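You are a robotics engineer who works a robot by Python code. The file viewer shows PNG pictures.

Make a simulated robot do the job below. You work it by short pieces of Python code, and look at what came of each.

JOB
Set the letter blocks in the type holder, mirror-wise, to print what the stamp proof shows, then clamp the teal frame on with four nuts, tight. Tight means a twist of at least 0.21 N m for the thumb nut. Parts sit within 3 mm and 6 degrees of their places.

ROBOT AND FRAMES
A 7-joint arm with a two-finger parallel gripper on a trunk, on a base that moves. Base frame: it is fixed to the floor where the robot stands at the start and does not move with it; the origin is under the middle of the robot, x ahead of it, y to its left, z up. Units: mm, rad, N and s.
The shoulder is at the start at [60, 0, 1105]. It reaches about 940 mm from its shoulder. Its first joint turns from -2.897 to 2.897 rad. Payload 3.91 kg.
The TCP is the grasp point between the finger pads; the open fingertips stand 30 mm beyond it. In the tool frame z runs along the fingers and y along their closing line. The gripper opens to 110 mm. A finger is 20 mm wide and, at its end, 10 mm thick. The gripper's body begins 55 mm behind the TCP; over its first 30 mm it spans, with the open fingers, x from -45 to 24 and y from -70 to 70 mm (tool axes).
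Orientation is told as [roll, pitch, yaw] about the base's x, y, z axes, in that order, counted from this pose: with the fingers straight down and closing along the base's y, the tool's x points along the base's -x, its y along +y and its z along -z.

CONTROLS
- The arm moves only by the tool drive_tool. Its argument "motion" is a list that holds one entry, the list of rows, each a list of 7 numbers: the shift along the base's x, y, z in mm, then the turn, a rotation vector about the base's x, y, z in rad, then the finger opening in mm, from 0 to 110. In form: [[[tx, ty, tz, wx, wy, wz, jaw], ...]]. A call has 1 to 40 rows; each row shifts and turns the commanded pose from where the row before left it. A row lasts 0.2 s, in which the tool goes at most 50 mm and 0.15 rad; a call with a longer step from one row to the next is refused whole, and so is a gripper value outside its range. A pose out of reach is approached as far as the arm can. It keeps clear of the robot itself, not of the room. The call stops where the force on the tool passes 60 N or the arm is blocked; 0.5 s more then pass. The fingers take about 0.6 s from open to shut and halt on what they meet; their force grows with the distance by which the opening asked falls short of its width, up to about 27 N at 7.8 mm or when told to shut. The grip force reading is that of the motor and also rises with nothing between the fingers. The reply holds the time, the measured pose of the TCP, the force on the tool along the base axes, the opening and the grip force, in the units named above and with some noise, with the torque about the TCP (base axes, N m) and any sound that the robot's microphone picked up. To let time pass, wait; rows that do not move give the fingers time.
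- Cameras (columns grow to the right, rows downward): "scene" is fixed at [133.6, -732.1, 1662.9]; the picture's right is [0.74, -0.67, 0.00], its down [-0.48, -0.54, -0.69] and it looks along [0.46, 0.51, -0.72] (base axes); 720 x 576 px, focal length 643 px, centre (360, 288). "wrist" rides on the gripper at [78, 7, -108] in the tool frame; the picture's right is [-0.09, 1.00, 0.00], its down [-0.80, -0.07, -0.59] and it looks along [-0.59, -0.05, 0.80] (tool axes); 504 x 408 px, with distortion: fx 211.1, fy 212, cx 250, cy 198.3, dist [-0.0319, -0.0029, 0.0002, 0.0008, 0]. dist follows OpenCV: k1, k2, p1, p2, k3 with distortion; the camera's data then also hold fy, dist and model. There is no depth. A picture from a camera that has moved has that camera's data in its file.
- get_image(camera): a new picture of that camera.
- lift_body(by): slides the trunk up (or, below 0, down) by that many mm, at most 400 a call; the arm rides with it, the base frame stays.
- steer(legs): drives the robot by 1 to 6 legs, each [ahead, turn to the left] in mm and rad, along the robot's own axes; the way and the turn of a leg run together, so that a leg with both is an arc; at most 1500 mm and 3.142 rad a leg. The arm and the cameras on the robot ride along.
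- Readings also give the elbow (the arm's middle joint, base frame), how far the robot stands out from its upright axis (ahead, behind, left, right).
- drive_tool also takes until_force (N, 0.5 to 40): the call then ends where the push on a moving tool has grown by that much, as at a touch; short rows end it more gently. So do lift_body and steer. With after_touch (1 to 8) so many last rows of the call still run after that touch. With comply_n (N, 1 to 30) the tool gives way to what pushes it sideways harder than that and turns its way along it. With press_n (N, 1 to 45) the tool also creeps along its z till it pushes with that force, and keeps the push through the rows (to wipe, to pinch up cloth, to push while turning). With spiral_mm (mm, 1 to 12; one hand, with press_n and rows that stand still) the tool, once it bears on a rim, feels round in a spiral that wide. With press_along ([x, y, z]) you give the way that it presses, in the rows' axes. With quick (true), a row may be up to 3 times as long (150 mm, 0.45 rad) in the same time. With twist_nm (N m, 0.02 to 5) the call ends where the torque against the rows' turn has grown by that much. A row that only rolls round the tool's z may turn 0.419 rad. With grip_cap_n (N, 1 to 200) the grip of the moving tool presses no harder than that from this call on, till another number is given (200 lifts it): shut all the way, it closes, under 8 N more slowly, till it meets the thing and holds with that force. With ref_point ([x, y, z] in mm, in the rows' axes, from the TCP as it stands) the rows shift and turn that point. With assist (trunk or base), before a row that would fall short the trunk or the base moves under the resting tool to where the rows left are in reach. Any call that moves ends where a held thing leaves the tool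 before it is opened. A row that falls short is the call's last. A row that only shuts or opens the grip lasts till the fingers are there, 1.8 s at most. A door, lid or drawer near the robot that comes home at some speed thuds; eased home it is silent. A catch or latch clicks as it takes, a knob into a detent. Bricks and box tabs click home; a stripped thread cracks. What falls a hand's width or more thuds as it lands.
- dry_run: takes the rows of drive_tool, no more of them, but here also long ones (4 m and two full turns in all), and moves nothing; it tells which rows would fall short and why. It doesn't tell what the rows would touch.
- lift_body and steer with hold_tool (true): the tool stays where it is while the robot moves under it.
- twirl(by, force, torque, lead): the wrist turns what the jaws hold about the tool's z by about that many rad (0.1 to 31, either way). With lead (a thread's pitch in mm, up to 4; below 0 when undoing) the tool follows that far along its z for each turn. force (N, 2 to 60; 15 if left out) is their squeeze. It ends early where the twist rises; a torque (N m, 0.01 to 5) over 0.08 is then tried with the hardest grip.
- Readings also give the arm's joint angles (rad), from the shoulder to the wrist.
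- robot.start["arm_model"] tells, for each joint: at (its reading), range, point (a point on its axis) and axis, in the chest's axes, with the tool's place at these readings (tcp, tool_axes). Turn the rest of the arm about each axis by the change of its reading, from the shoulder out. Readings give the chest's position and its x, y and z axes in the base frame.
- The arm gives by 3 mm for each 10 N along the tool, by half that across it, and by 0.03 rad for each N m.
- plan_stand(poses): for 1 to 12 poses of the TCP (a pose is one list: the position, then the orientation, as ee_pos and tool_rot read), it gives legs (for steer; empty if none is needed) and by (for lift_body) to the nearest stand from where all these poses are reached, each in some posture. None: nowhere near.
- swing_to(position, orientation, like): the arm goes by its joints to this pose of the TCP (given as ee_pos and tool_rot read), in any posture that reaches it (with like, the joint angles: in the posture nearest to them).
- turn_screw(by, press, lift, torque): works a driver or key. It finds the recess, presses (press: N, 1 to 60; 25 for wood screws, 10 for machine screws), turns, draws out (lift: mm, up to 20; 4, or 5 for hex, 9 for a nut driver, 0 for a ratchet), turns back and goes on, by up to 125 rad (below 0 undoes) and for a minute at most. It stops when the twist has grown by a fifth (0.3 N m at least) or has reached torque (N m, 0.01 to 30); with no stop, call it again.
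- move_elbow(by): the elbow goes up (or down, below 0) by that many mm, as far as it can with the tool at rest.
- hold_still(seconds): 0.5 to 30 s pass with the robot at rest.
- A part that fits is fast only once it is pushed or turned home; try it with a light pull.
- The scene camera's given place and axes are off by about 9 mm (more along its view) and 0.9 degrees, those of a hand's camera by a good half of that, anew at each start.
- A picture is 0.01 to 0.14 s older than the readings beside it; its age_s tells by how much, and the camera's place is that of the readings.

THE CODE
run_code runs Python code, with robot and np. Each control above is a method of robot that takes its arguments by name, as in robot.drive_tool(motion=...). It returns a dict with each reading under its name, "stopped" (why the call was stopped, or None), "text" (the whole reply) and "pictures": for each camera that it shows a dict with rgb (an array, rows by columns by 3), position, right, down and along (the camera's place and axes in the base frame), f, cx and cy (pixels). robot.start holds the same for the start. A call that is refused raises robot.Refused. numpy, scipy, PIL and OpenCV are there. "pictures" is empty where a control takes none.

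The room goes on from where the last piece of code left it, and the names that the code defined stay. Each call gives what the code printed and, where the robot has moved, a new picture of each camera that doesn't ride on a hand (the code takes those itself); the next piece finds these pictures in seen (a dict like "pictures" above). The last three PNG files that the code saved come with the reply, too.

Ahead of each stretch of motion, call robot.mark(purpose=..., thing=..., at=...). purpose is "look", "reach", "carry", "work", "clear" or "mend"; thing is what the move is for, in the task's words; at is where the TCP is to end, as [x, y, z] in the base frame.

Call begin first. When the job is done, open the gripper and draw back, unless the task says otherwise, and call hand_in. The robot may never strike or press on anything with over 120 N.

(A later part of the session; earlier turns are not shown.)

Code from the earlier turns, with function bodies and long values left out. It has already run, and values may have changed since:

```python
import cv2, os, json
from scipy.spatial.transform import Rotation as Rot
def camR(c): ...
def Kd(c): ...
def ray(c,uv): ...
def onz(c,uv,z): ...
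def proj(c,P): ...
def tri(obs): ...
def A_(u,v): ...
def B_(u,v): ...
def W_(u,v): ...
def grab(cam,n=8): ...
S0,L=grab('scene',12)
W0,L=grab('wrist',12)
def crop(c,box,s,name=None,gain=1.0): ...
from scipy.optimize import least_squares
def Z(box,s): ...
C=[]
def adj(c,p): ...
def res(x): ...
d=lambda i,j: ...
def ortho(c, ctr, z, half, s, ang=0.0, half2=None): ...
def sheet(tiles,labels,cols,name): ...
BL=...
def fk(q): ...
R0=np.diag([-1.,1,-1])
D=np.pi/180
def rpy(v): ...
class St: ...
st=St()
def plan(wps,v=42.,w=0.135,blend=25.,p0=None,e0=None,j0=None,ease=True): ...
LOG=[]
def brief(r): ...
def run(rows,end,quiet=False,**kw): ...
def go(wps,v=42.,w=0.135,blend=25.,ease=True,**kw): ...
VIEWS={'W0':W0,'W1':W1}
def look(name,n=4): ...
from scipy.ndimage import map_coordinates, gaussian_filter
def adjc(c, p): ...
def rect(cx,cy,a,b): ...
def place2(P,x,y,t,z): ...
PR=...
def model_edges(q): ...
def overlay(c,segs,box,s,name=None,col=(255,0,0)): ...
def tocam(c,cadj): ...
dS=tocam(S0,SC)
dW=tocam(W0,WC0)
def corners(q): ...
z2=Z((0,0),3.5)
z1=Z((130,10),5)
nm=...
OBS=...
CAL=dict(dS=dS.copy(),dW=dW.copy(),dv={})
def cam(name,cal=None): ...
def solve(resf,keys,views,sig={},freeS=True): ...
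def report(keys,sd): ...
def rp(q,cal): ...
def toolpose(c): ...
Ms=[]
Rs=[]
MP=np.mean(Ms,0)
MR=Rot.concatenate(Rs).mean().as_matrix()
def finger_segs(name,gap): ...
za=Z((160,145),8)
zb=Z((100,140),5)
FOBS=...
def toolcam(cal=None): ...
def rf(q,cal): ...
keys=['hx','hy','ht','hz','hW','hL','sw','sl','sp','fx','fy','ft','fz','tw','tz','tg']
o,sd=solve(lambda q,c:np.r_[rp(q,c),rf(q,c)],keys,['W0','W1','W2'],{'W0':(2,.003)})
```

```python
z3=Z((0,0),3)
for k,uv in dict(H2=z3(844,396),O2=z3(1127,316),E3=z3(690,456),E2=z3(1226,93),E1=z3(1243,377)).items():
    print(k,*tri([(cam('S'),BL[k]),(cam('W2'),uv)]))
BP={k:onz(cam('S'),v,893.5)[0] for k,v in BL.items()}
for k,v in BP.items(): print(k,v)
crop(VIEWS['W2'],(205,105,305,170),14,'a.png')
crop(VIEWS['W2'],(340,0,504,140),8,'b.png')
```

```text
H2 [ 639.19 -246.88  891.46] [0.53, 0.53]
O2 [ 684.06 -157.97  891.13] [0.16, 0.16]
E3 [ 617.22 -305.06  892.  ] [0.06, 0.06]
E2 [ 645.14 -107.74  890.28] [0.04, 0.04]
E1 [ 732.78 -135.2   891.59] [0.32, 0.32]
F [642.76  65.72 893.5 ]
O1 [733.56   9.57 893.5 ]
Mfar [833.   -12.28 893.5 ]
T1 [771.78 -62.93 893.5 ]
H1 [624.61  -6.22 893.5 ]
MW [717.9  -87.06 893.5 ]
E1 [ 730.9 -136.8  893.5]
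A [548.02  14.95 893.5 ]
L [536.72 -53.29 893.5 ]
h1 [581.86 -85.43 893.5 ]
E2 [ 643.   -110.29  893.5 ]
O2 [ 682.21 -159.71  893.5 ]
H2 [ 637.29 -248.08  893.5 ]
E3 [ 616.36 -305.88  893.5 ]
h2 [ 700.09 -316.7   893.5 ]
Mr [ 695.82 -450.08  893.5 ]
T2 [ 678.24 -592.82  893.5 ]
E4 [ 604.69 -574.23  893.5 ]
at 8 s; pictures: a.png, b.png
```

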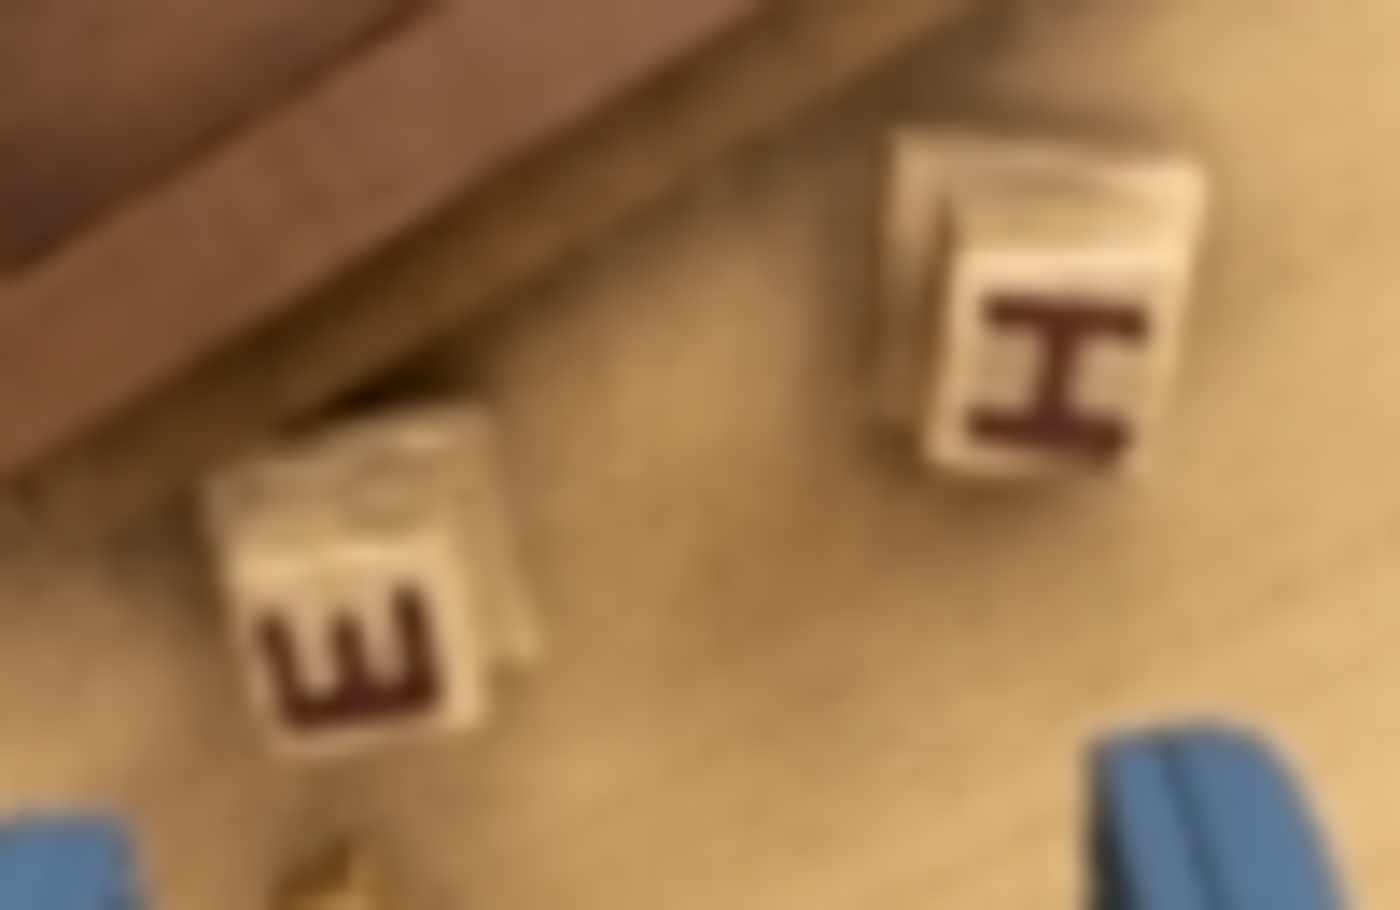

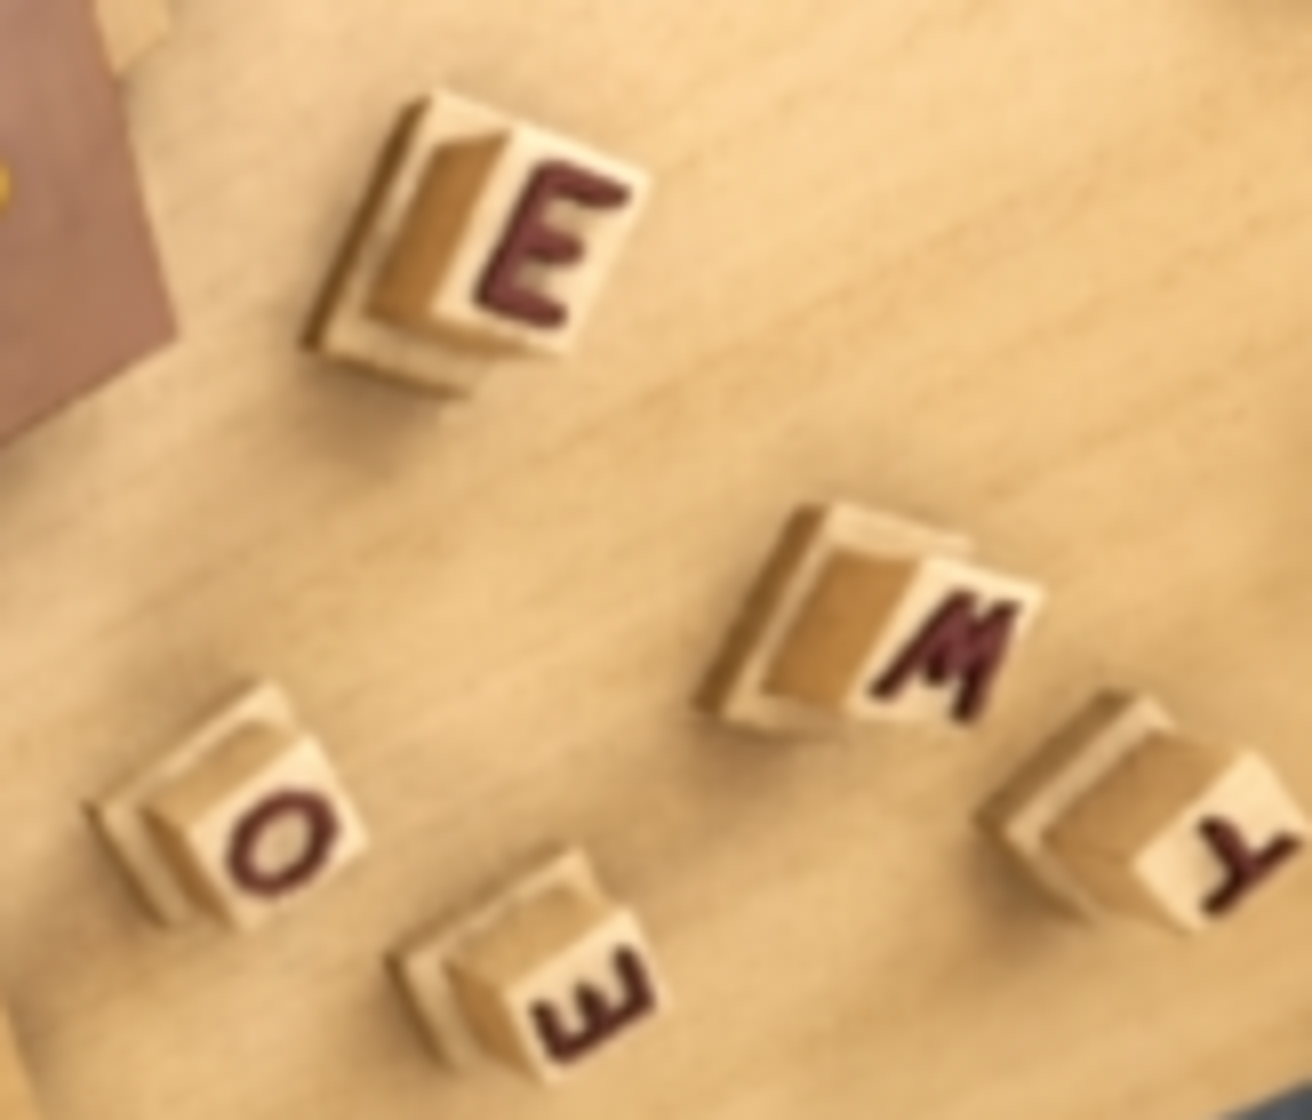

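```python
BD=dict(fa=25.,fb=21.5,fh=6.,ba=17.,bb=17.,bh=24.,lh=1.5,la=4.,lb=5.2,lr=1.1,z0=866.)
def strokes(L,a,b):
    if L=='H': return [[(-a,-b),(-a,b)],[(a,-b),(a,b)],[(-a,0),(a,0)]]
    if L=='E': return [[(a,-b),(-a,-b),(-a,b),(a,b)],[(-a,0),(.5*a,0)]]
    if L=='F': return [[(-a,-b),(-a,b),(a,b)],[(-a,0),(.5*a,0)]]
    if L=='L': return [[(a,-b),(-a,-b),(-a,b)]]
    if L=='A': return [[(-a,-b),(0,b),(a,-b)],[(-.6*a,-.3*b),(.6*a,-.3*b)]]
    if L=='T': return [[(-a,b),(a,b)],[(0,b),(0,-b)]]
    if L=='M': return [[(-a,-b),(-a,b),(0,-.2*b),(a,b),(a,-b)]]
    if L=='W': return [[(-a,b),(-.5*a,-b),(0,.3*b),(.5*a,-b),(a,b)]]
    if L=='O': return [[(a*np.sin(t),b*np.cos(t)) for t in np.linspace(0,2*np.pi,11)]]
def letter_sd(L,s,t,bd):
    a,b=bd['la'],bd['lb']
    if L=='h':
        k=bd.get('hk',1.)
        s=np.abs(s)/k;t=t/k
        d1=np.hypot(s-2.9,t-2.6)-3.2
        d2=np.maximum.reduce([(s*0.80-(t+6.2)*0.60),t-2.0,s-5.4])
        return np.minimum(d1,d2)
    d=np.full(s.shape,1e3,np.float32)
    for pl in strokes(L,a,b):
        for (x0,y0),(x1,y1) in zip(pl[:-1],pl[1:]):
            h=np.clip(((s-x0)*(x1-x0)+(t-y0)*(y1-y0))/((x1-x0)**2+(y1-y0)**2),0,1)
            d=np.minimum(d,np.hypot(s-x0-h*(x1-x0),t-y0-h*(y1-y0)))
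    return d-bd['lr']
class Patch:
    def __init__(s,c,P,pad=3,ss=2,mask=None):
        u=proj(c,P);H_,W_2=c['rgb'].shape[:2]
        s.x0,s.y0=np.maximum(np.floor(u.min(0)-pad-2).astype(int),0);s.x1,s.y1=np.minimum(np.ceil(u.max(0)+pad+3).astype(int),[W_2,H_]);s.ss=ss
        s.img=np.asarray(c['rgb'],np.float32)[s.y0:s.y1,s.x0:s.x1];s.h,s.w=s.img.shape[:2]
        U,V=np.meshgrid(s.x0+(np.arange(s.w*ss)+.5)/ss-.5,s.y0+(np.arange(s.h*ss)+.5)/ss-.5)
        K,d=Kd(c);p=cv2.undistortPoints(np.c_[U.ravel(),V.ravel()].reshape(-1,1,2),K,d).reshape(s.h*ss,s.w*ss,2)
        s.nx=p[...,0].astype(np.float32);s.ny=p[...,1].astype(np.float32);s.f=c['f']
        m=np.zeros((s.h,s.w),np.uint8);cv2.fillConvexPoly(m,cv2.convexHull(np.round(u-[s.x0,s.y0]).astype(np.int32)),1)
        s.m=cv2.dilate(m,cv2.getStructuringElement(cv2.MORPH_ELLIPSE,(2*pad+1,2*pad+1)))>0
        if mask is not None: s.m&=~mask[s.y0:s.y1,s.x0:s.x1]
        yy,xx=np.mgrid[0:s.h,0:s.w];s.gx=(xx/s.w-.5)*2;s.gy=(yy/s.h-.5)*2
        s.blur=0.55 if c['f']>400 else 0.75
    def poly(s,c,P):
        q=(P-c['position'])@camR(c).T;u=q[:,:2]/q[:,2:]
        v=np.roll(u,-1,0);ar=np.sum(u[:,0]*v[:,1]-u[:,1]*v[:,0]);sg=np.sign(ar)
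        d=None
        for A,B in zip(u,v):
            e=B-A;e=e/(np.linalg.norm(e)+1e-12)*sg*s.f*s.ss
            t=np.float32(e[0])*(s.ny-np.float32(A[1]))-np.float32(e[1])*(s.nx-np.float32(A[0]))
            d=t if d is None else np.minimum(d,t)
        return np.clip(d+.5,0,1)
    def hull(s,c,P):
        q=(P-c['position'])@camR(c).T;u=q[:,:2]/q[:,2:]
        i=cv2.convexHull((u*1000).astype(np.float32),returnPoints=False).ravel()
        return s.poly(c,P[i])
    def plane(s,c,R,t,z):
        # coordinates on local plane z of frame (R,t)
        M=R.T@camR(c).T;o=R.T@(c['position']-t)
        dx=M[0,0]*s.nx+M[0,1]*s.ny+M[0,2];dy=M[1,0]*s.nx+M[1,1]*s.ny+M[1,2];dz=M[2,0]*s.nx+M[2,1]*s.ny+M[2,2]
        k=(z-o[2])/dz
        return (o[0]+k*dx).astype(np.float32),(o[1]+k*dy).astype(np.float32),float(np.median(k))/s.f/s.ss
    def fit(s,layers,ret=False,grad=True):
        rem=np.ones_like(s.nx);A=[]
        for l in layers[::-1]:
            A.append(l*rem);rem=rem*(1-l)
        A.append(rem)
        A=[cv2.resize(cv2.GaussianBlur(np.asarray(a,np.float32),(0,0),s.blur*s.ss),(s.w,s.h),interpolation=cv2.INTER_AREA) for a in A]
        bg=A[-1]
        if grad: A+=[bg*s.gx,bg*s.gy,bg*s.gx*s.gy,bg*s.gx**2,bg*s.gy**2]
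        A=np.stack(A,-1);Am=A[s.m].astype(float);y=s.img[s.m].astype(float);mu=y.mean(0)
        nl=len(layers)+1
        pr=np.zeros((A.shape[-1],3));pr[:nl]=mu;lam=.02
        co=np.linalg.solve(Am.T@Am+lam*np.eye(A.shape[-1]),Am.T@y+lam*pr)
        if ret: return A@co
        return (Am@co-y).ravel()
def boxpts(a,b,z0,z1):
    r_=rect(0,0,a,b);return np.r_[np.c_[r_,[z0]*4],np.c_[r_,[z1]*4]]
def block_pts(R,t,bd): return np.r_[boxpts(bd['fa'],bd['fb'],0,bd['fh']),boxpts(bd['ba'],bd['bb'],bd['fh'],bd['bh']+1)]@R.T+t
def box_layers(pt,c,R,t,a,b,z0,z1):
    B=boxpts(a,b,z0,z1)@R.T+t;o=R.T@(c['position']-t)
    Ls=[pt.hull(c,B)]
    i=[1,2,6,5] if o[0]>0 else [3,0,4,7]
    vis=abs(o[0])>a/2
    if vis and abs(o[1])>b/2:
        # second side: half-plane split keeps the outline in one layer
        Ls.append(pt.poly(c,B[i]))
    else: Ls.append(0*Ls[0])
    Ls.append(pt.poly(c,B[4:]))
    return Ls
def block_layers(pt,c,R,t,L,bd):
    Ls=box_layers(pt,c,R,t,bd['fa'],bd['fb'],0,bd['fh'])+box_layers(pt,c,R,t,bd['ba'],bd['bb'],bd['fh'],bd['bh'])
    sd_=None
    for z in (bd['bh']+.15*bd['lh'],bd['bh']+.6*bd['lh'],bd['bh']+bd['lh']):
        X,Y,px=pt.plane(c,R,t,z);e=letter_sd(L,Y,X,bd);sd_=e if sd_ is None else np.minimum(sd_,e)
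    Ls.append(np.clip(.5-sd_/px,0,1))
    return Ls
def Rz(t): return Rot.from_euler('z',t).as_matrix()
LET=dict(F='F',O1='O',Mfar='M',T1='T',H1='H',MW='W',E1='E',A='A',L='L',h1='h',E2='E',O2='O',H2='H',E3='E',h2='h',Mr='M',T2='T',E4='E')
AL=dict(F=-25,O1=63,Mfar=-125,T1=17,H1=17,MW=-50,E1=90,A=-15,L=180,h1=180,E2=-53,O2=90,H2=45,E3=55,h2=20,Mr=190,T2=-90,E4=-110)
BQ={k:np.r_[onz(cam('S'),BL[k],891.3)[0][:2],AL[k]*D] for k in BL}
def gn(f,x0,h,it=8,tol=.02,scale=12.):
    x=np.array(x0,float);h=np.array(h,float)
    cost=lambda r:np.sum(np.log1p((r/scale/2)**2))
    r=f(x);c0=cost(r)
    for i in range(it):
        J=np.stack([(f(x+h*e)-r) for e in np.eye(len(x))],1)
        w=1/(1+(r/scale/2)**2);H_=J.T@(J*w[:,None]);g=J.T@(w*r)
        dx=-np.linalg.solve(H_+1e-4*np.diag(np.diag(H_))+1e-6*np.eye(len(x)),g)
        ok=False
        for a_ in(1.3,.6,.2):
            r2=f(x+a_*dx*h);c2=cost(r2)
            if c2<c0: x=x+a_*dx*h;r=r2;c0=c2;ok=True;break
        if not ok or np.abs(a_*dx).max()<tol*5: break
    return x,float(np.sqrt(np.mean(r**2)))
import time
t0=time.time()
names=['H2','E2','O2','E1','MW'];vs=['S','W2'];cs={v:cam(v) for v in vs}
for rep in range(2):
    PT={(k,v):Patch(cs[v],block_pts(Rz(BQ[k][2]),np.r_[BQ[k][:2],BD['z0']],BD),pad=2,ss=3 if v=='S' else 2) for k in names for v in vs}
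    def rb(k,x,bd): return np.concatenate([PT[k,v].fit(block_layers(PT[k,v],cs[v],Rz(x[2]),np.r_[x[:2],bd['z0']],LET[k],bd)) for v in vs])
    for it in range(2):
        for k in names: BQ[k],e=gn(lambda x:rb(k,x,BD),BQ[k],[.1,.1,.01])
        ks=list(BD)
        x,e=gn(lambda x:np.concatenate([rb(k,BQ[k],dict(zip(ks,x))) for k in names]),[BD[k] for k in ks],[.1]*len(ks),it=5)
        BD.update(zip(ks,x));print({k:round(float(v),2) for k,v in BD.items()},e,time.time()-t0)
for k in names: print(k,BQ[k][:2],BQ[k][2]/D)
def showfit(items,name,size=200):
    T=[]
    for pt,Ls in items:
        for a_ in(pt.img,pt.fit(Ls,True)):
            s=size/max(pt.h,pt.w);t=np.zeros((size,size,3),np.float32);r_=cv2.resize(np.asarray(a_,np.float32),None,fx=s,fy=s,interpolation=cv2.INTER_CUBIC)[:size,:size];t[:r_.shape[0],:r_.shape[1]]=r_;T.append(t)
    sheet(T,['']*len(T),min(len(T),8 if size<=200 else 4),name)
showfit([(PT[k,v],block_layers(PT[k,v],cs[v],Rz(BQ[k][2]),np.r_[BQ[k][:2],BD['z0']],LET[k],BD)) for k in names for v in vs],'a.png')
```

```text
{'fa': 24.66, 'fb': 21.71, 'fh': 6.27, 'ba': 17.48, 'bb': 17.61, 'bh': 23.31, 'lh': 2.97, 'la': 4.39, 'lb': 5.49, 'lr': 1.25, 'z0': 866.36} 19.13224015239332 2.7139861583709717
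{'fa': 24.68, 'fb': 21.77, 'fh': 6.34, 'ba': 17.51, 'bb': 17.68, 'bh': 23.4, 'lh': 2.93, 'la': 4.5, 'lb': 5.49, 'lr': 1.22, 'z0': 866.4} 18.656341027451585 5.207141637802124
{'fa': 24.64, 'fb': 21.81, 'fh': 6.31, 'ba': 17.45, 'bb': 17.67, 'bh': 23.37, 'lh': 2.95, 'la': 4.52, 'lb': 5.49, 'lr': 1.22, 'z0': 866.5} 18.422363100641917 7.165118217468262
{'fa': 24.5, 'fb': 21.74, 'fh': 6.37, 'ba': 17.4, 'bb': 17.65, 'bh': 23.44, 'lh': 3.0, 'la': 4.53, 'lb': 5.49, 'lr': 1.21, 'z0': 866.45} 18.377572120192628 9.387680768966675
H2 [ 638.77 -247.3 ] 44.44955954804426
E2 [ 644.57 -108.35] -54.606216282452095
O2 [ 683.36 -158.61] 90.1372337535117
E1 [ 732.61 -135.52] 88.91502064712465
MW [719.03 -84.6 ] -49.1543800780152
at 8 s; pictures: a.png
```

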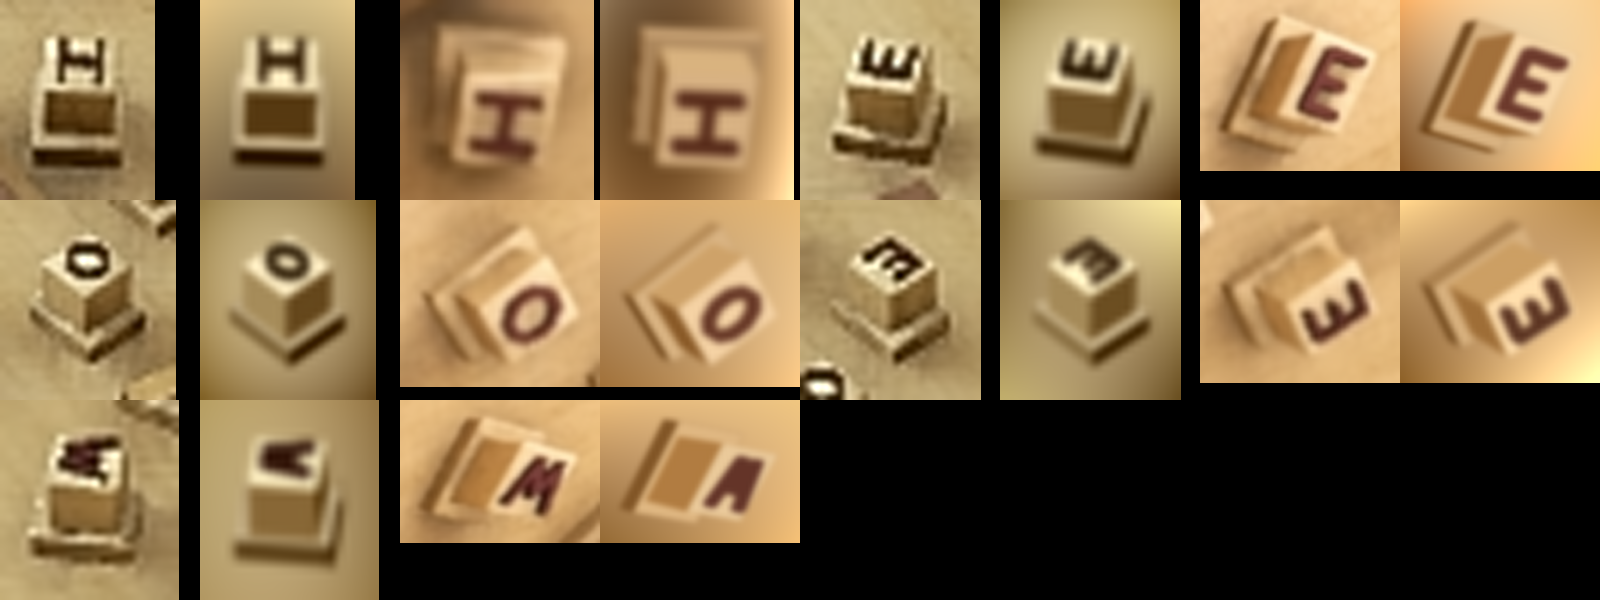

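```python
def tooleul(Rt,ref=None):
    e=Rot.from_matrix(Rt@R0.T).as_euler('xyz')
    if ref is not None: e[2]+=2*np.pi*np.round((ref-e[2])/2/np.pi)
    return e
def anchor(c,verbose=True):
    p,Rt=toolpose(c);e=tooleul(Rt,st.e[2])
    if verbose: print('cam-tool',p,e/D,'minus cmd',p-st.p,(e-st.e)/D)
    st.p=p;st.e=e
anchor(VIEWS['W2'])
r=go([((638.8,-247.3,934),(44.4-90)*D,32)])
c=look('W3',6);anchor(c)
crop(c,(0,0,504,260),3,'a.png')
crop(c,(190,110,310,215),10,'b.png')
```

```text
cam-tool [ 615.86 -272.92 1009.1 ] [  0.01  -0.16 -38.33] minus cmd [ 0.86 -2.92 -0.9 ] [ 0.01 -0.16 -0.33]
ee [635.9, -245.4, 932.9] rot [0.0, 0.003, -0.794] F [-0.7, 0.3, 0.4] T [-0.03, 0.03, 0.0] gap 32.1 grip 0.0 stop None | err [-2.9  1.9 -1.1]
cam-tool [ 636.4  -246.34  934.17] [ -0.05   0.24 -45.44] minus cmd [-2.4   0.96  0.17] [-0.05  0.24  0.16]
at 10 s; pictures: scene, a.png, b.png
```

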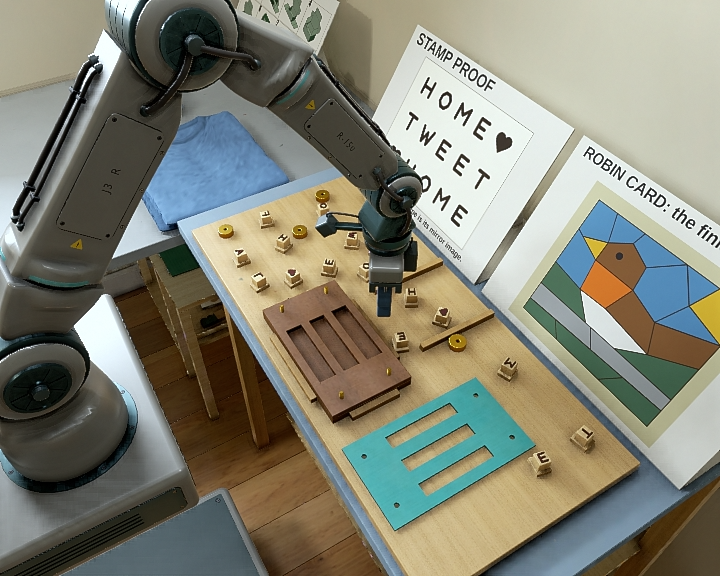

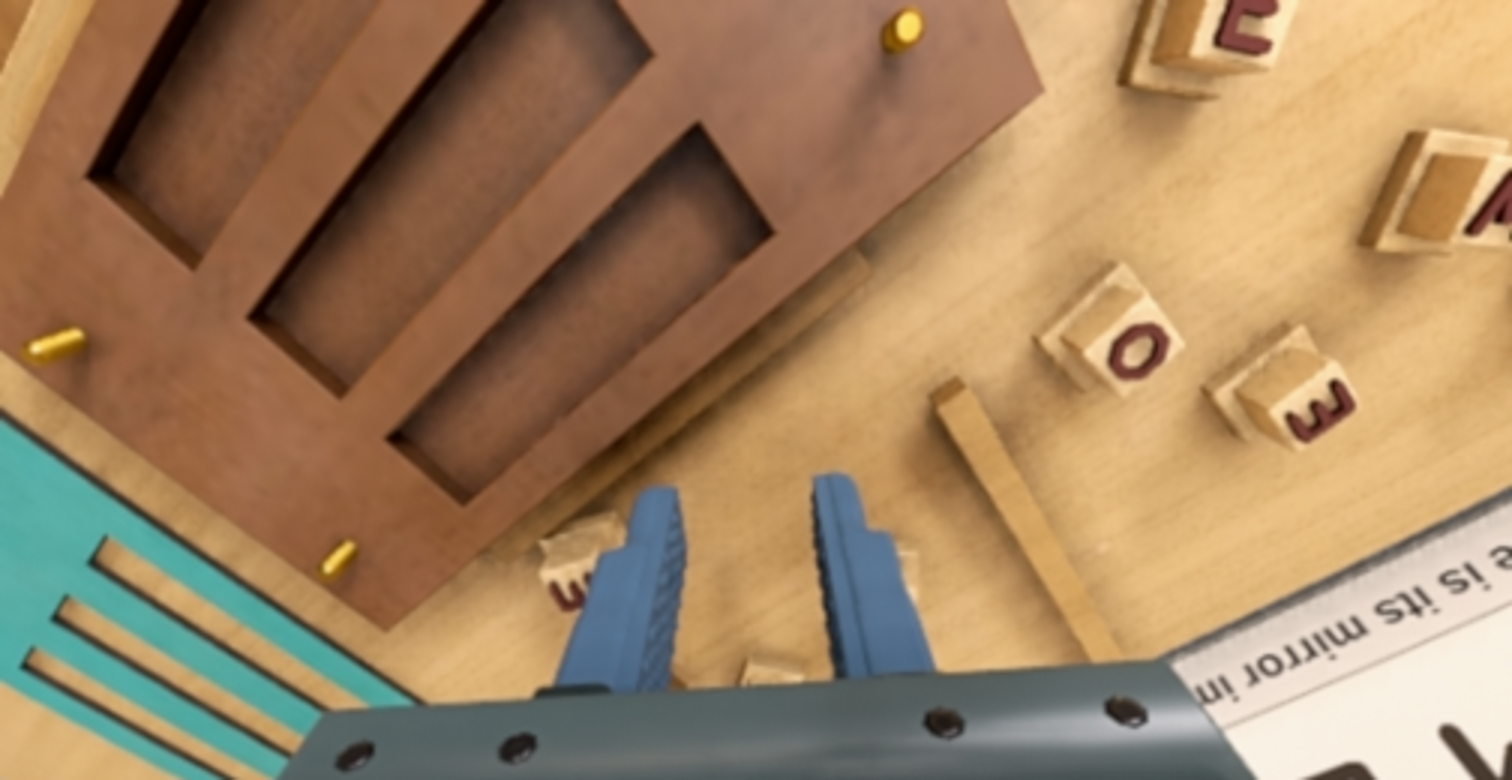

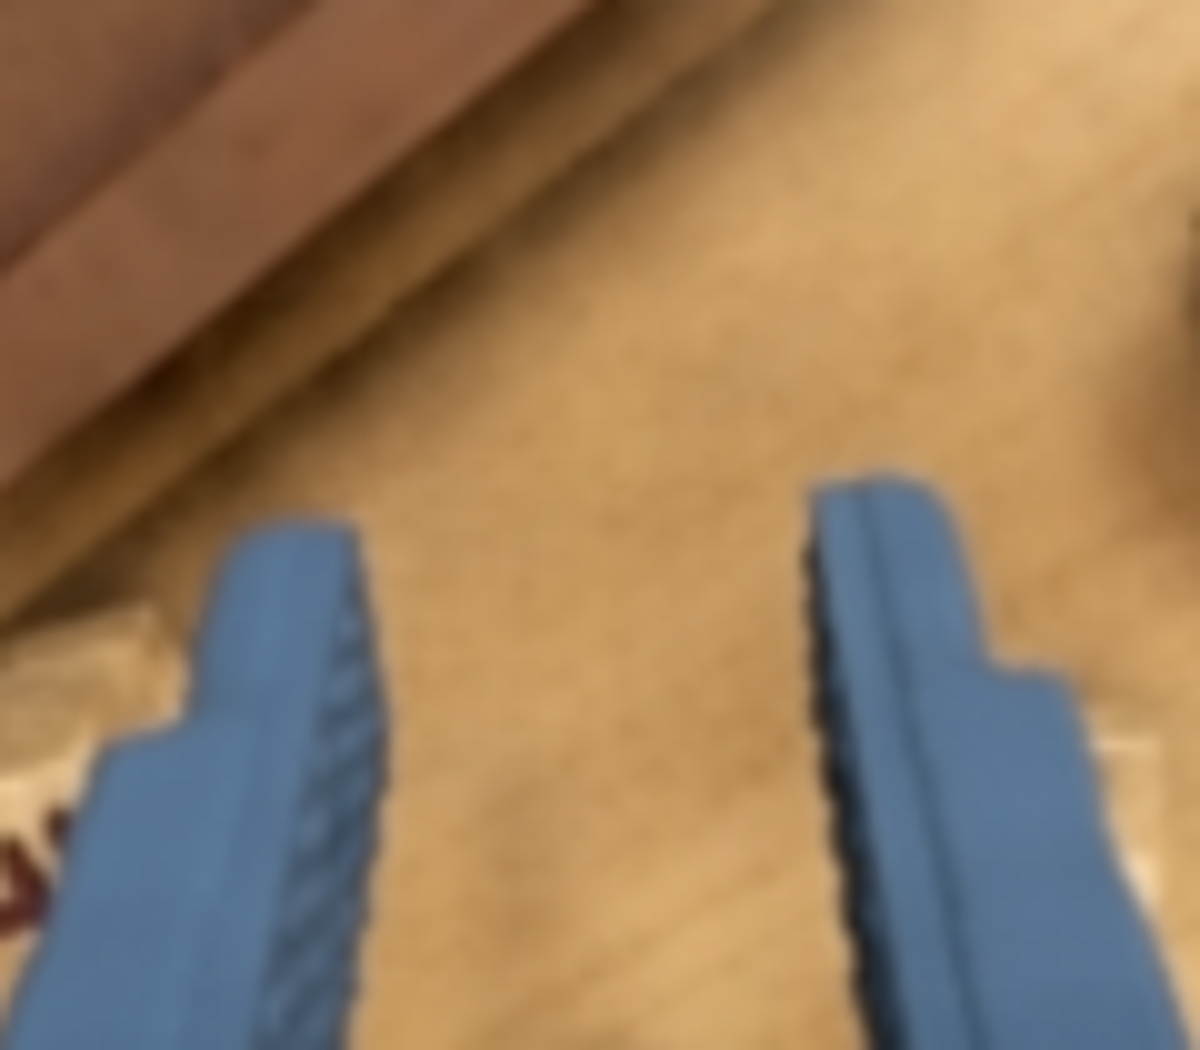

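```python
S1,_=grab('scene',8)
def scam(S): return adjc(S,CAL['dS'])
dif=np.abs(S1['rgb']-S0['rgb']).max(2)
crop(np.dstack([dif*3]*3),(180,160,660,576),2.5,'b.png')
crop(S1,(350,260,470,360),10,'a.png')
print(onz(scam(S1),(412,292.5),891.3))
print(LOG[-1])
```

```text
[[ 695.23 -254.2   891.3 ]]
clock: 9.7
ee_pos: [635.9, -245.4, 932.9]
tool_rot: [0.0, 0.003, -0.794]
contact_force: [-0.7, 0.3, 0.4]
ft_torque: [-0.03, 0.03, 0.0]
finger_gap: 32.1
grip_force: 0.0
joint angles: [-0.098, 0.585, -0.093, 1.937, 0.089, 0.627, 0.52]
elbow: [410.2, -184.2, 1403.7]
joints allow a turn about the tool's z of: [3.316, -4.538]
trunk travel left (down, up): [-550.0, 60.0]
robot x, y, heading: [114.0, -137.0, -0.22]
stands out: [585.0, 250.0, 258.0, 258.0]
chest position: [111.8, -138.7, 1105.3]
chest axes: [[0.9756, -0.2194, -0.0002], [0.2194, 0.9756, -0.0003], [0.0002, 0.0002, 1.0]]
at 10 s; pictures: b.png, a.png
```

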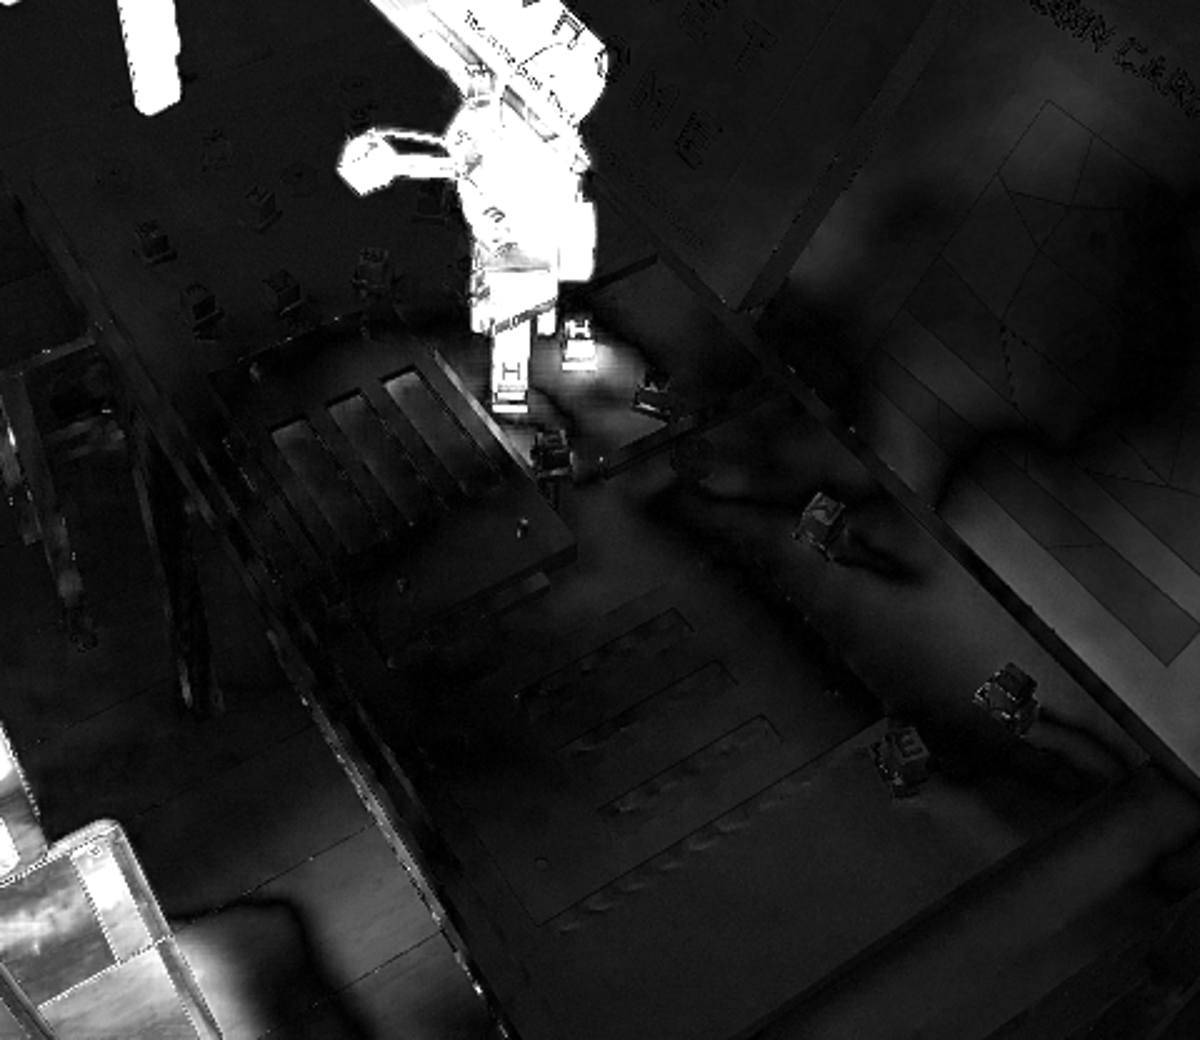

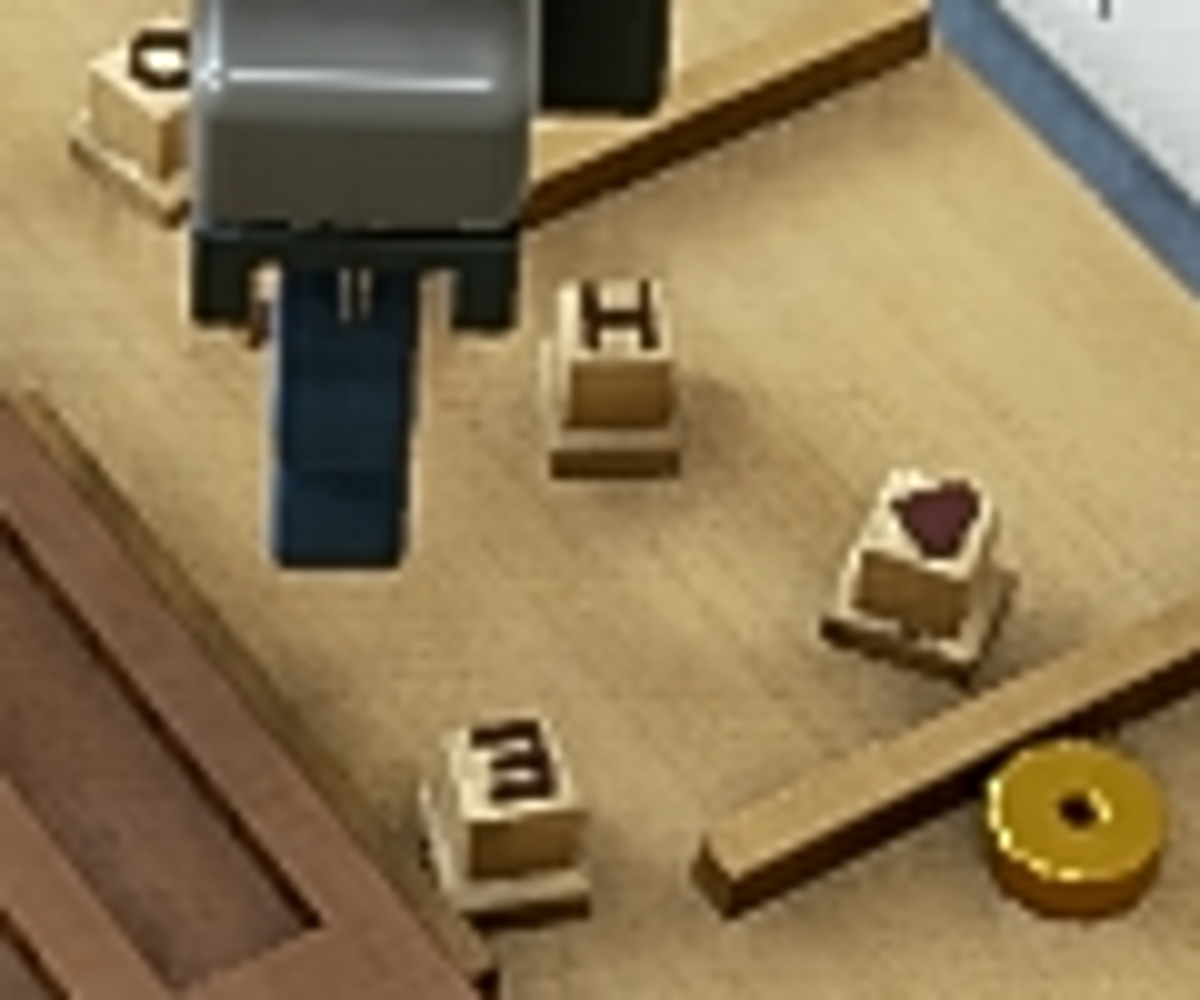

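```python
def grip_mask(gap,held=None,grow=2):
    c=toolcam();m=np.zeros((408,504),np.uint8)
    def hull(P): cv2.fillConvexPoly(m,cv2.convexHull(np.round(proj(c,P)).astype(np.int32)),1)
    for s in(-1,1):
        g=gap/2
        hull([(x,s*(g+y),z) for x in(-10,10) for y in(0,10.5) for z in(30,0)])
        hull([(x,s*(g+y),z) for x in(-10.5,10.5) for y,z in((0,9),(17,9),(0,-55),(21,-55))])
    if held is not None:
        R,t=held
        hull(boxpts(BD['fa'],BD['fb'],0,BD['fh'])@R.T+t);hull(boxpts(BD['ba'],BD['bb'],0,BD['bh']+3)@R.T+t)
    cv2.fillConvexPoly(m,np.array([[104,232],[392,217],[504,330],[504,408],[0,408],[0,350]],np.int32),1)
    return cv2.dilate(m,np.ones((2*grow+1,2*grow+1),np.uint8))>0
EDG={}
def measure_edges(name,c,mask=None,kinds=('ho','hs','fo','fw'),rng=2.5,step=6.,extra=None):
    img=np.asarray(c['rgb'],np.float32);H_,W_2=img.shape[:2];lum=img.mean(2);out=[]
    for ei,(nm,A,B) in enumerate(model_edges(PR)):
        if nm not in kinds: continue
        Ln=np.linalg.norm(B-A);d_=(B-A)/Ln;nout=np.array([d_[1],-d_[0],0])  # outward of the rectangle
        free=nout if nm in('ho','fo') else -nout                               # away from the material
        ts=np.arange(2.5,Ln-2.5,.5);P=A+d_*ts[:,None]
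        q=(P-c['position'])@camR(c).T;ok=(q[:,2]>20)&(np.hypot(q[:,0],q[:,1])<1.75*q[:,2])
        if ok.sum()<3: continue
        ts=ts[ok];P=P[ok];u=proj(c,P);last=None
        for t,p,uu in zip(ts,P,u):
            if last is not None and np.linalg.norm(uu-last)<step: continue
            if not(5<uu[0]<W_2-6 and 5<uu[1]<H_-6): continue
            if mask is not None and mask[int(uu[1])-3:int(uu[1])+4,int(uu[0])-3:int(uu[0])+4].any(): continue
            last=uu
            u2=proj(c,[p+d_*.5,p+free*.5,p-[0,0,6 if nm[0]=='h' else 3]]);tg=u2[0]-uu;tg/=np.linalg.norm(tg);n=np.array([-tg[1],tg[0]]);n*=np.sign(n@(u2[1]-uu))
            wall=(u2[2]-uu)@n   # visible wall width in px (<0: hidden)
            if nm=='ho': wall*=3
            if nm=='hs': ch,pol=lum,-1
            elif nm=='ho': ch,pol=(lum,-1) if wall>1.5 else (img[...,1],1)
            else: ch,pol=(img[...,1],-1) if wall>1.0 else (img[...,0],1)
            if nm!='hs' and -.1<wall<(1.5 if nm=='ho' else 1.0): continue
            s=np.arange(-rng-1,rng+1.01,.25);G_=uu+s[:,None,None]*n+np.arange(-2.5,2.6,1.)[None,:,None]*tg
            pf=cv2.remap(ch,G_[...,0].astype(np.float32),G_[...,1].astype(np.float32),cv2.INTER_CUBIC).mean(1)
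            g=np.gradient(gaussian_filter(pf,1.2))*4*pol;k=np.argmax(g[4:-4])+4
            if g[k]<4 or k in(4,len(s)-5): continue
            off=s[k]+.25*.5*(g[k-1]-g[k+1])/(g[k-1]-2*g[k]+g[k+1]-1e-9)
            sg=.25 if g[k]>10 else .4
            if nm=='hs' and 0<wall<2.5: sg=.6
            out.append((ei,t/Ln,*(uu+off*n),*n,sg,pol))
    EDG[name]=np.array(out);return EDG[name]
def re_(q,cal,views):
    E=model_edges(q);A=np.array([e[1] for e in E]);B=np.array([e[2] for e in E]);out=[]
    for v in views:
        m=EDG[v]
        if len(m)==0: continue
        i=m[:,0].astype(int);P=A[i]+(B[i]-A[i])*m[:,1:2]
        r=(((proj(cam(v,cal),P)-m[:,2:4])*m[:,4:6]).sum(1)+m[:,7]*q['eS' if v=='S' else 'eW'])/m[:,6]/1.5
        out.append(np.sign(r)*np.sqrt(2*np.log1p(r*r/2*2)/2*1.0))
    return np.concatenate(out)
PR.update(eS=0.,eW=0.,ww=19.6,wl=109.4)
def calibrate(views,fresh=None,keys=None,rng=2.5,quiet=False):
    keys=keys or ['hx','hy','ht','hz','hW','hL','sw','sl','sp','fx','fy','ft','fz','ww','wl','tw','tz','tg','eS','eW']
    for v in (views if fresh is None else fresh):
        measure_edges(v,cam(v),None if v=='S' else VIEWS[v].get('mask',grip_mask(VIEWS[v]['r']['finger_gap'])),rng=rng,kinds=('ho','hs','fo','fw'))
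    wv=[v for v in views if v!='S']
    o,sd=solve(lambda q,c:np.r_[re_(q,c,views),rf(q,c),q['eS']/.3,q['eW']/.3],keys,wv,{'W0':(2,.003),**{v:(.4,.0012) for v in wv if v!='W0'}})
    if not quiet: report(keys,sd);print('rms',np.sqrt(np.mean(o.fun**2)),{v:len(EDG[v]) for v in views})
vs=['S','W0','W1','W2','W3']
calibrate(vs,rng=3.5,quiet=True);calibrate(vs,rng=1.5)
overlay(cam('W3'),model_edges(PR),(0,0,400,250),3.5,'a.png')
```

```text
{'hx': (538.42, 0.49), 'hy': (-238.68, 0.47), 'ht': (-12.36, 0.14), 'hz': (885.59, 1.1), 'hW': (131.31, 0.27), 'hL': (228.9, 0.47), 'sw': (26.58, 0.1), 'sl': (110.97, 0.27), 'sp': (39.76, 0.08), 'fx': (529.65, 0.67), 'fy': (-463.0, 0.63), 'ft': (77.91, 0.15), 'fz': (868.9, 1.12), 'ww': (19.96, 0.11), 'wl': (111.65, 0.49), 'tw': (9.54, 0.16), 'tz': (30.02, 0.49), 'tg': (0.25, 0.26), 'eS': (0.14, 0.04), 'eW': (0.29, 0.04)}
dS [ 1.9  -3.77 25.69] [-0.12  0.64  0.89] dW [ 0.79  1.83 -2.27] [ 0.1   0.1  -0.17] sd [0.29 0.38 1.08] [0.06 0.09 0.11]
W0 [-1.03  0.46  1.58] [-0.11 -0.05 -0.03]
W1 [-0.34  0.13 -0.05] [-0.02 -0.03 -0.08]
W2 [ 0.65 -0.14 -0.3 ] [ 0.04 -0.02  0.04]
W3 [-0.42 -0.09  0.2 ] [0.   0.05 0.05]
rms 0.4203456204973486 {'S': 229, 'W0': 163, 'W1': 169, 'W2': 318, 'W3': 315}
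at 10 s; pictures: a.png
```

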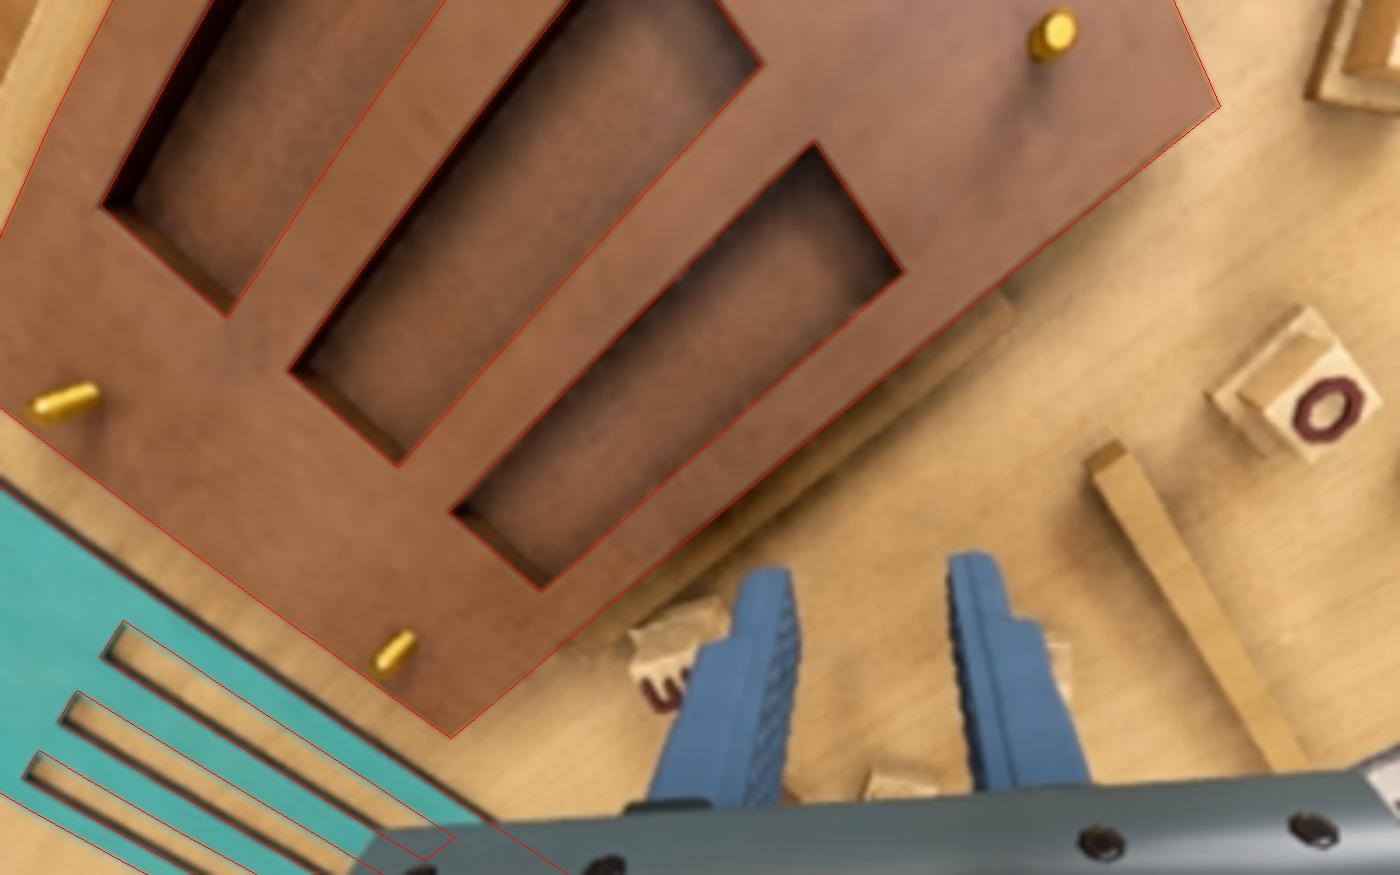

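```python
def blkRt(x,z=None): return Rz(x[2]),np.r_[x[:2],BD['z0'] if z is None else z]
def visible(c,P,mask):
    q=(P-c['position'])@camR(c).T
    if q[:,2].min()<20 or (np.hypot(q[:,0],q[:,1])/q[:,2]).max()>1.7: return False
    u=np.round(proj(c,P)).astype(int);H_,W_2=c['rgb'].shape[:2]
    if u.min()<2 or u[:,0].max()>W_2-3 or u[:,1].max()>H_-3: return False
    return mask is None or not mask[u[:,1],u[:,0]].any()
def fit_block(k,cams,x0=None,z=None,reps=2):
    x=np.array(BQ[k] if x0 is None else x0)
    for rep in range(reps):
        pts=[Patch(c,block_pts(*blkRt(x,z),BD),pad=2,ss=3 if c['f']>400 else 2,mask=m) for c,m in cams]
        x,e=gn(lambda x:np.concatenate([p.fit(block_layers(p,c,*blkRt(x,z),LET[k],BD)) for p,(c,m) in zip(pts,cams)]),x,[.1,.1,.01])
    return x,e,[(p,block_layers(p,c,*blkRt(x,z),LET[k],BD)) for p,(c,m) in zip(pts,cams)]
MK={v:grip_mask(VIEWS[v]['r']['finger_gap']) for v in VIEWS}
# block sizes again with the close views
use={'O2':['S','W2','W3'],'E1':['S','W2','W3'],'E2':['S','W2']}
for rep in range(2):
    cs={v:cam(v) for v in['S','W2','W3']}
    PT={(k,v):Patch(cs[v],block_pts(*blkRt(BQ[k]),BD),pad=2,ss=3 if v=='S' else 2) for k in use for v in use[k]}
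    def rb(k,x,bd): return np.concatenate([PT[k,v].fit(block_layers(PT[k,v],cs[v],Rz(x[2]),np.r_[x[:2],bd['z0']],LET[k],bd)) for v in use[k]])
    for k in use: BQ[k],e=gn(lambda x:rb(k,x,BD),BQ[k],[.1,.1,.01])
    ks=list(BD);x,e=gn(lambda x:np.concatenate([rb(k,BQ[k],dict(zip(ks,x))) for k in use]),[BD[k] for k in ks],[.1]*len(ks),it=5)
    BD.update(zip(ks,x))
print({k:round(float(v),2) for k,v in BD.items()},e)
items=[]
for k in BL:
    if k=='H2':
        x0=np.r_[695,-254,44*D];cams=[(scam(S1),None)]
    else:
        x0=BQ[k];cams=[(cam('S'),None)]+[(cam(v),None) for v in['W3','W2','W1','W0'] if visible(cam(v),block_pts(*blkRt(x0),BD),MK[v])]
    best=[fit_block(k,cams,x0+[0,0,d_*D]) for d_ in ([0,90,180,270] if LET[k] in 'hM' or k=='MW' else [0,90] if LET[k]=='O' else [0])]
    print(k,len(cams),[(b_[0][:2].round(1).tolist(),round(b_[0][2]/D,1),round(b_[1],1)) for b_ in best])
    b_=min(best,key=lambda t:t[1]);BQ[k]=b_[0];items.append(b_[2][0])
showfit(items,'a.png')
```

```text
{'fa': 24.91, 'fb': 22.01, 'fh': 6.45, 'ba': 17.3, 'bb': 18.24, 'bh': 23.77, 'lh': 2.42, 'la': 4.62, 'lb': 5.51, 'lr': 1.34, 'z0': 866.61} 16.23567831934561
F 2 [([644.0, 68.4], np.float64(-23.6), 16.8)]
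O1 3 [([736.0, 12.6], np.float64(68.2), 15.6), ([735.7, 12.4], np.float64(158.3), 17.6)]
Mfar 2 [([834.6, -9.3], np.float64(-114.6), 20.3), ([834.0, -9.8], np.float64(-23.3), 25.0), ([834.4, -9.7], np.float64(65.3), 22.1), ([833.9, -9.8], np.float64(156.9), 25.3)]
T1 2 [([771.1, -60.0], np.float64(14.5), 14.9)]
H1 3 [([626.0, -5.3], np.float64(12.5), 14.8)]
MW 4 [([719.3, -84.3], np.float64(-49.7), 19.8), ([720.1, -83.8], np.float64(41.4), 25.7), ([719.3, -84.1], np.float64(130.8), 26.3), ([719.8, -84.5], np.float64(217.1), 25.8)]
E1 5 [([732.7, -135.4], np.float64(88.6), 14.2)]
A 3 [([549.8, 16.9], np.float64(-11.9), 14.1)]
L 3 [([536.9, -52.9], np.float64(176.3), 16.4)]
h1 3 [([584.2, -83.9], np.float64(174.8), 17.9), ([583.5, -83.0], np.float64(269.5), 23.9), ([583.2, -83.8], np.float64(356.6), 23.9), ([583.8, -84.0], np.float64(445.1), 25.3)]
E2 4 [([644.9, -108.0], np.float64(-54.5), 16.3)]
O2 5 [([683.5, -158.4], np.float64(90.4), 15.5), ([683.7, -158.3], np.float64(179.8), 18.8)]
H2 1 [([696.6, -251.5], np.float64(47.7), 18.3)]
E3 3 [([617.2, -304.7], np.float64(58.2), 15.6)]
h2 4 [([701.6, -315.9], np.float64(24.3), 24.4), ([701.7, -316.8], np.float64(110.9), 24.1), ([702.5, -315.5], np.float64(204.9), 22.9), ([701.2, -314.9], np.float64(294.6), 18.0)]
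Mr 2 [([697.1, -449.1], np.float64(188.9), 22.6), ([696.3, -449.7], np.float64(281.1), 31.3), ([696.9, -449.1], np.float64(368.8), 25.8), ([696.6, -449.4], np.float64(461.2), 31.4)]
T2 2 [([678.7, -590.7], np.float64(-91.6), 19.6)]
E4 2 [([606.2, -573.1], np.float64(-114.6), 20.4)]
at 10 s; pictures: a.png
```

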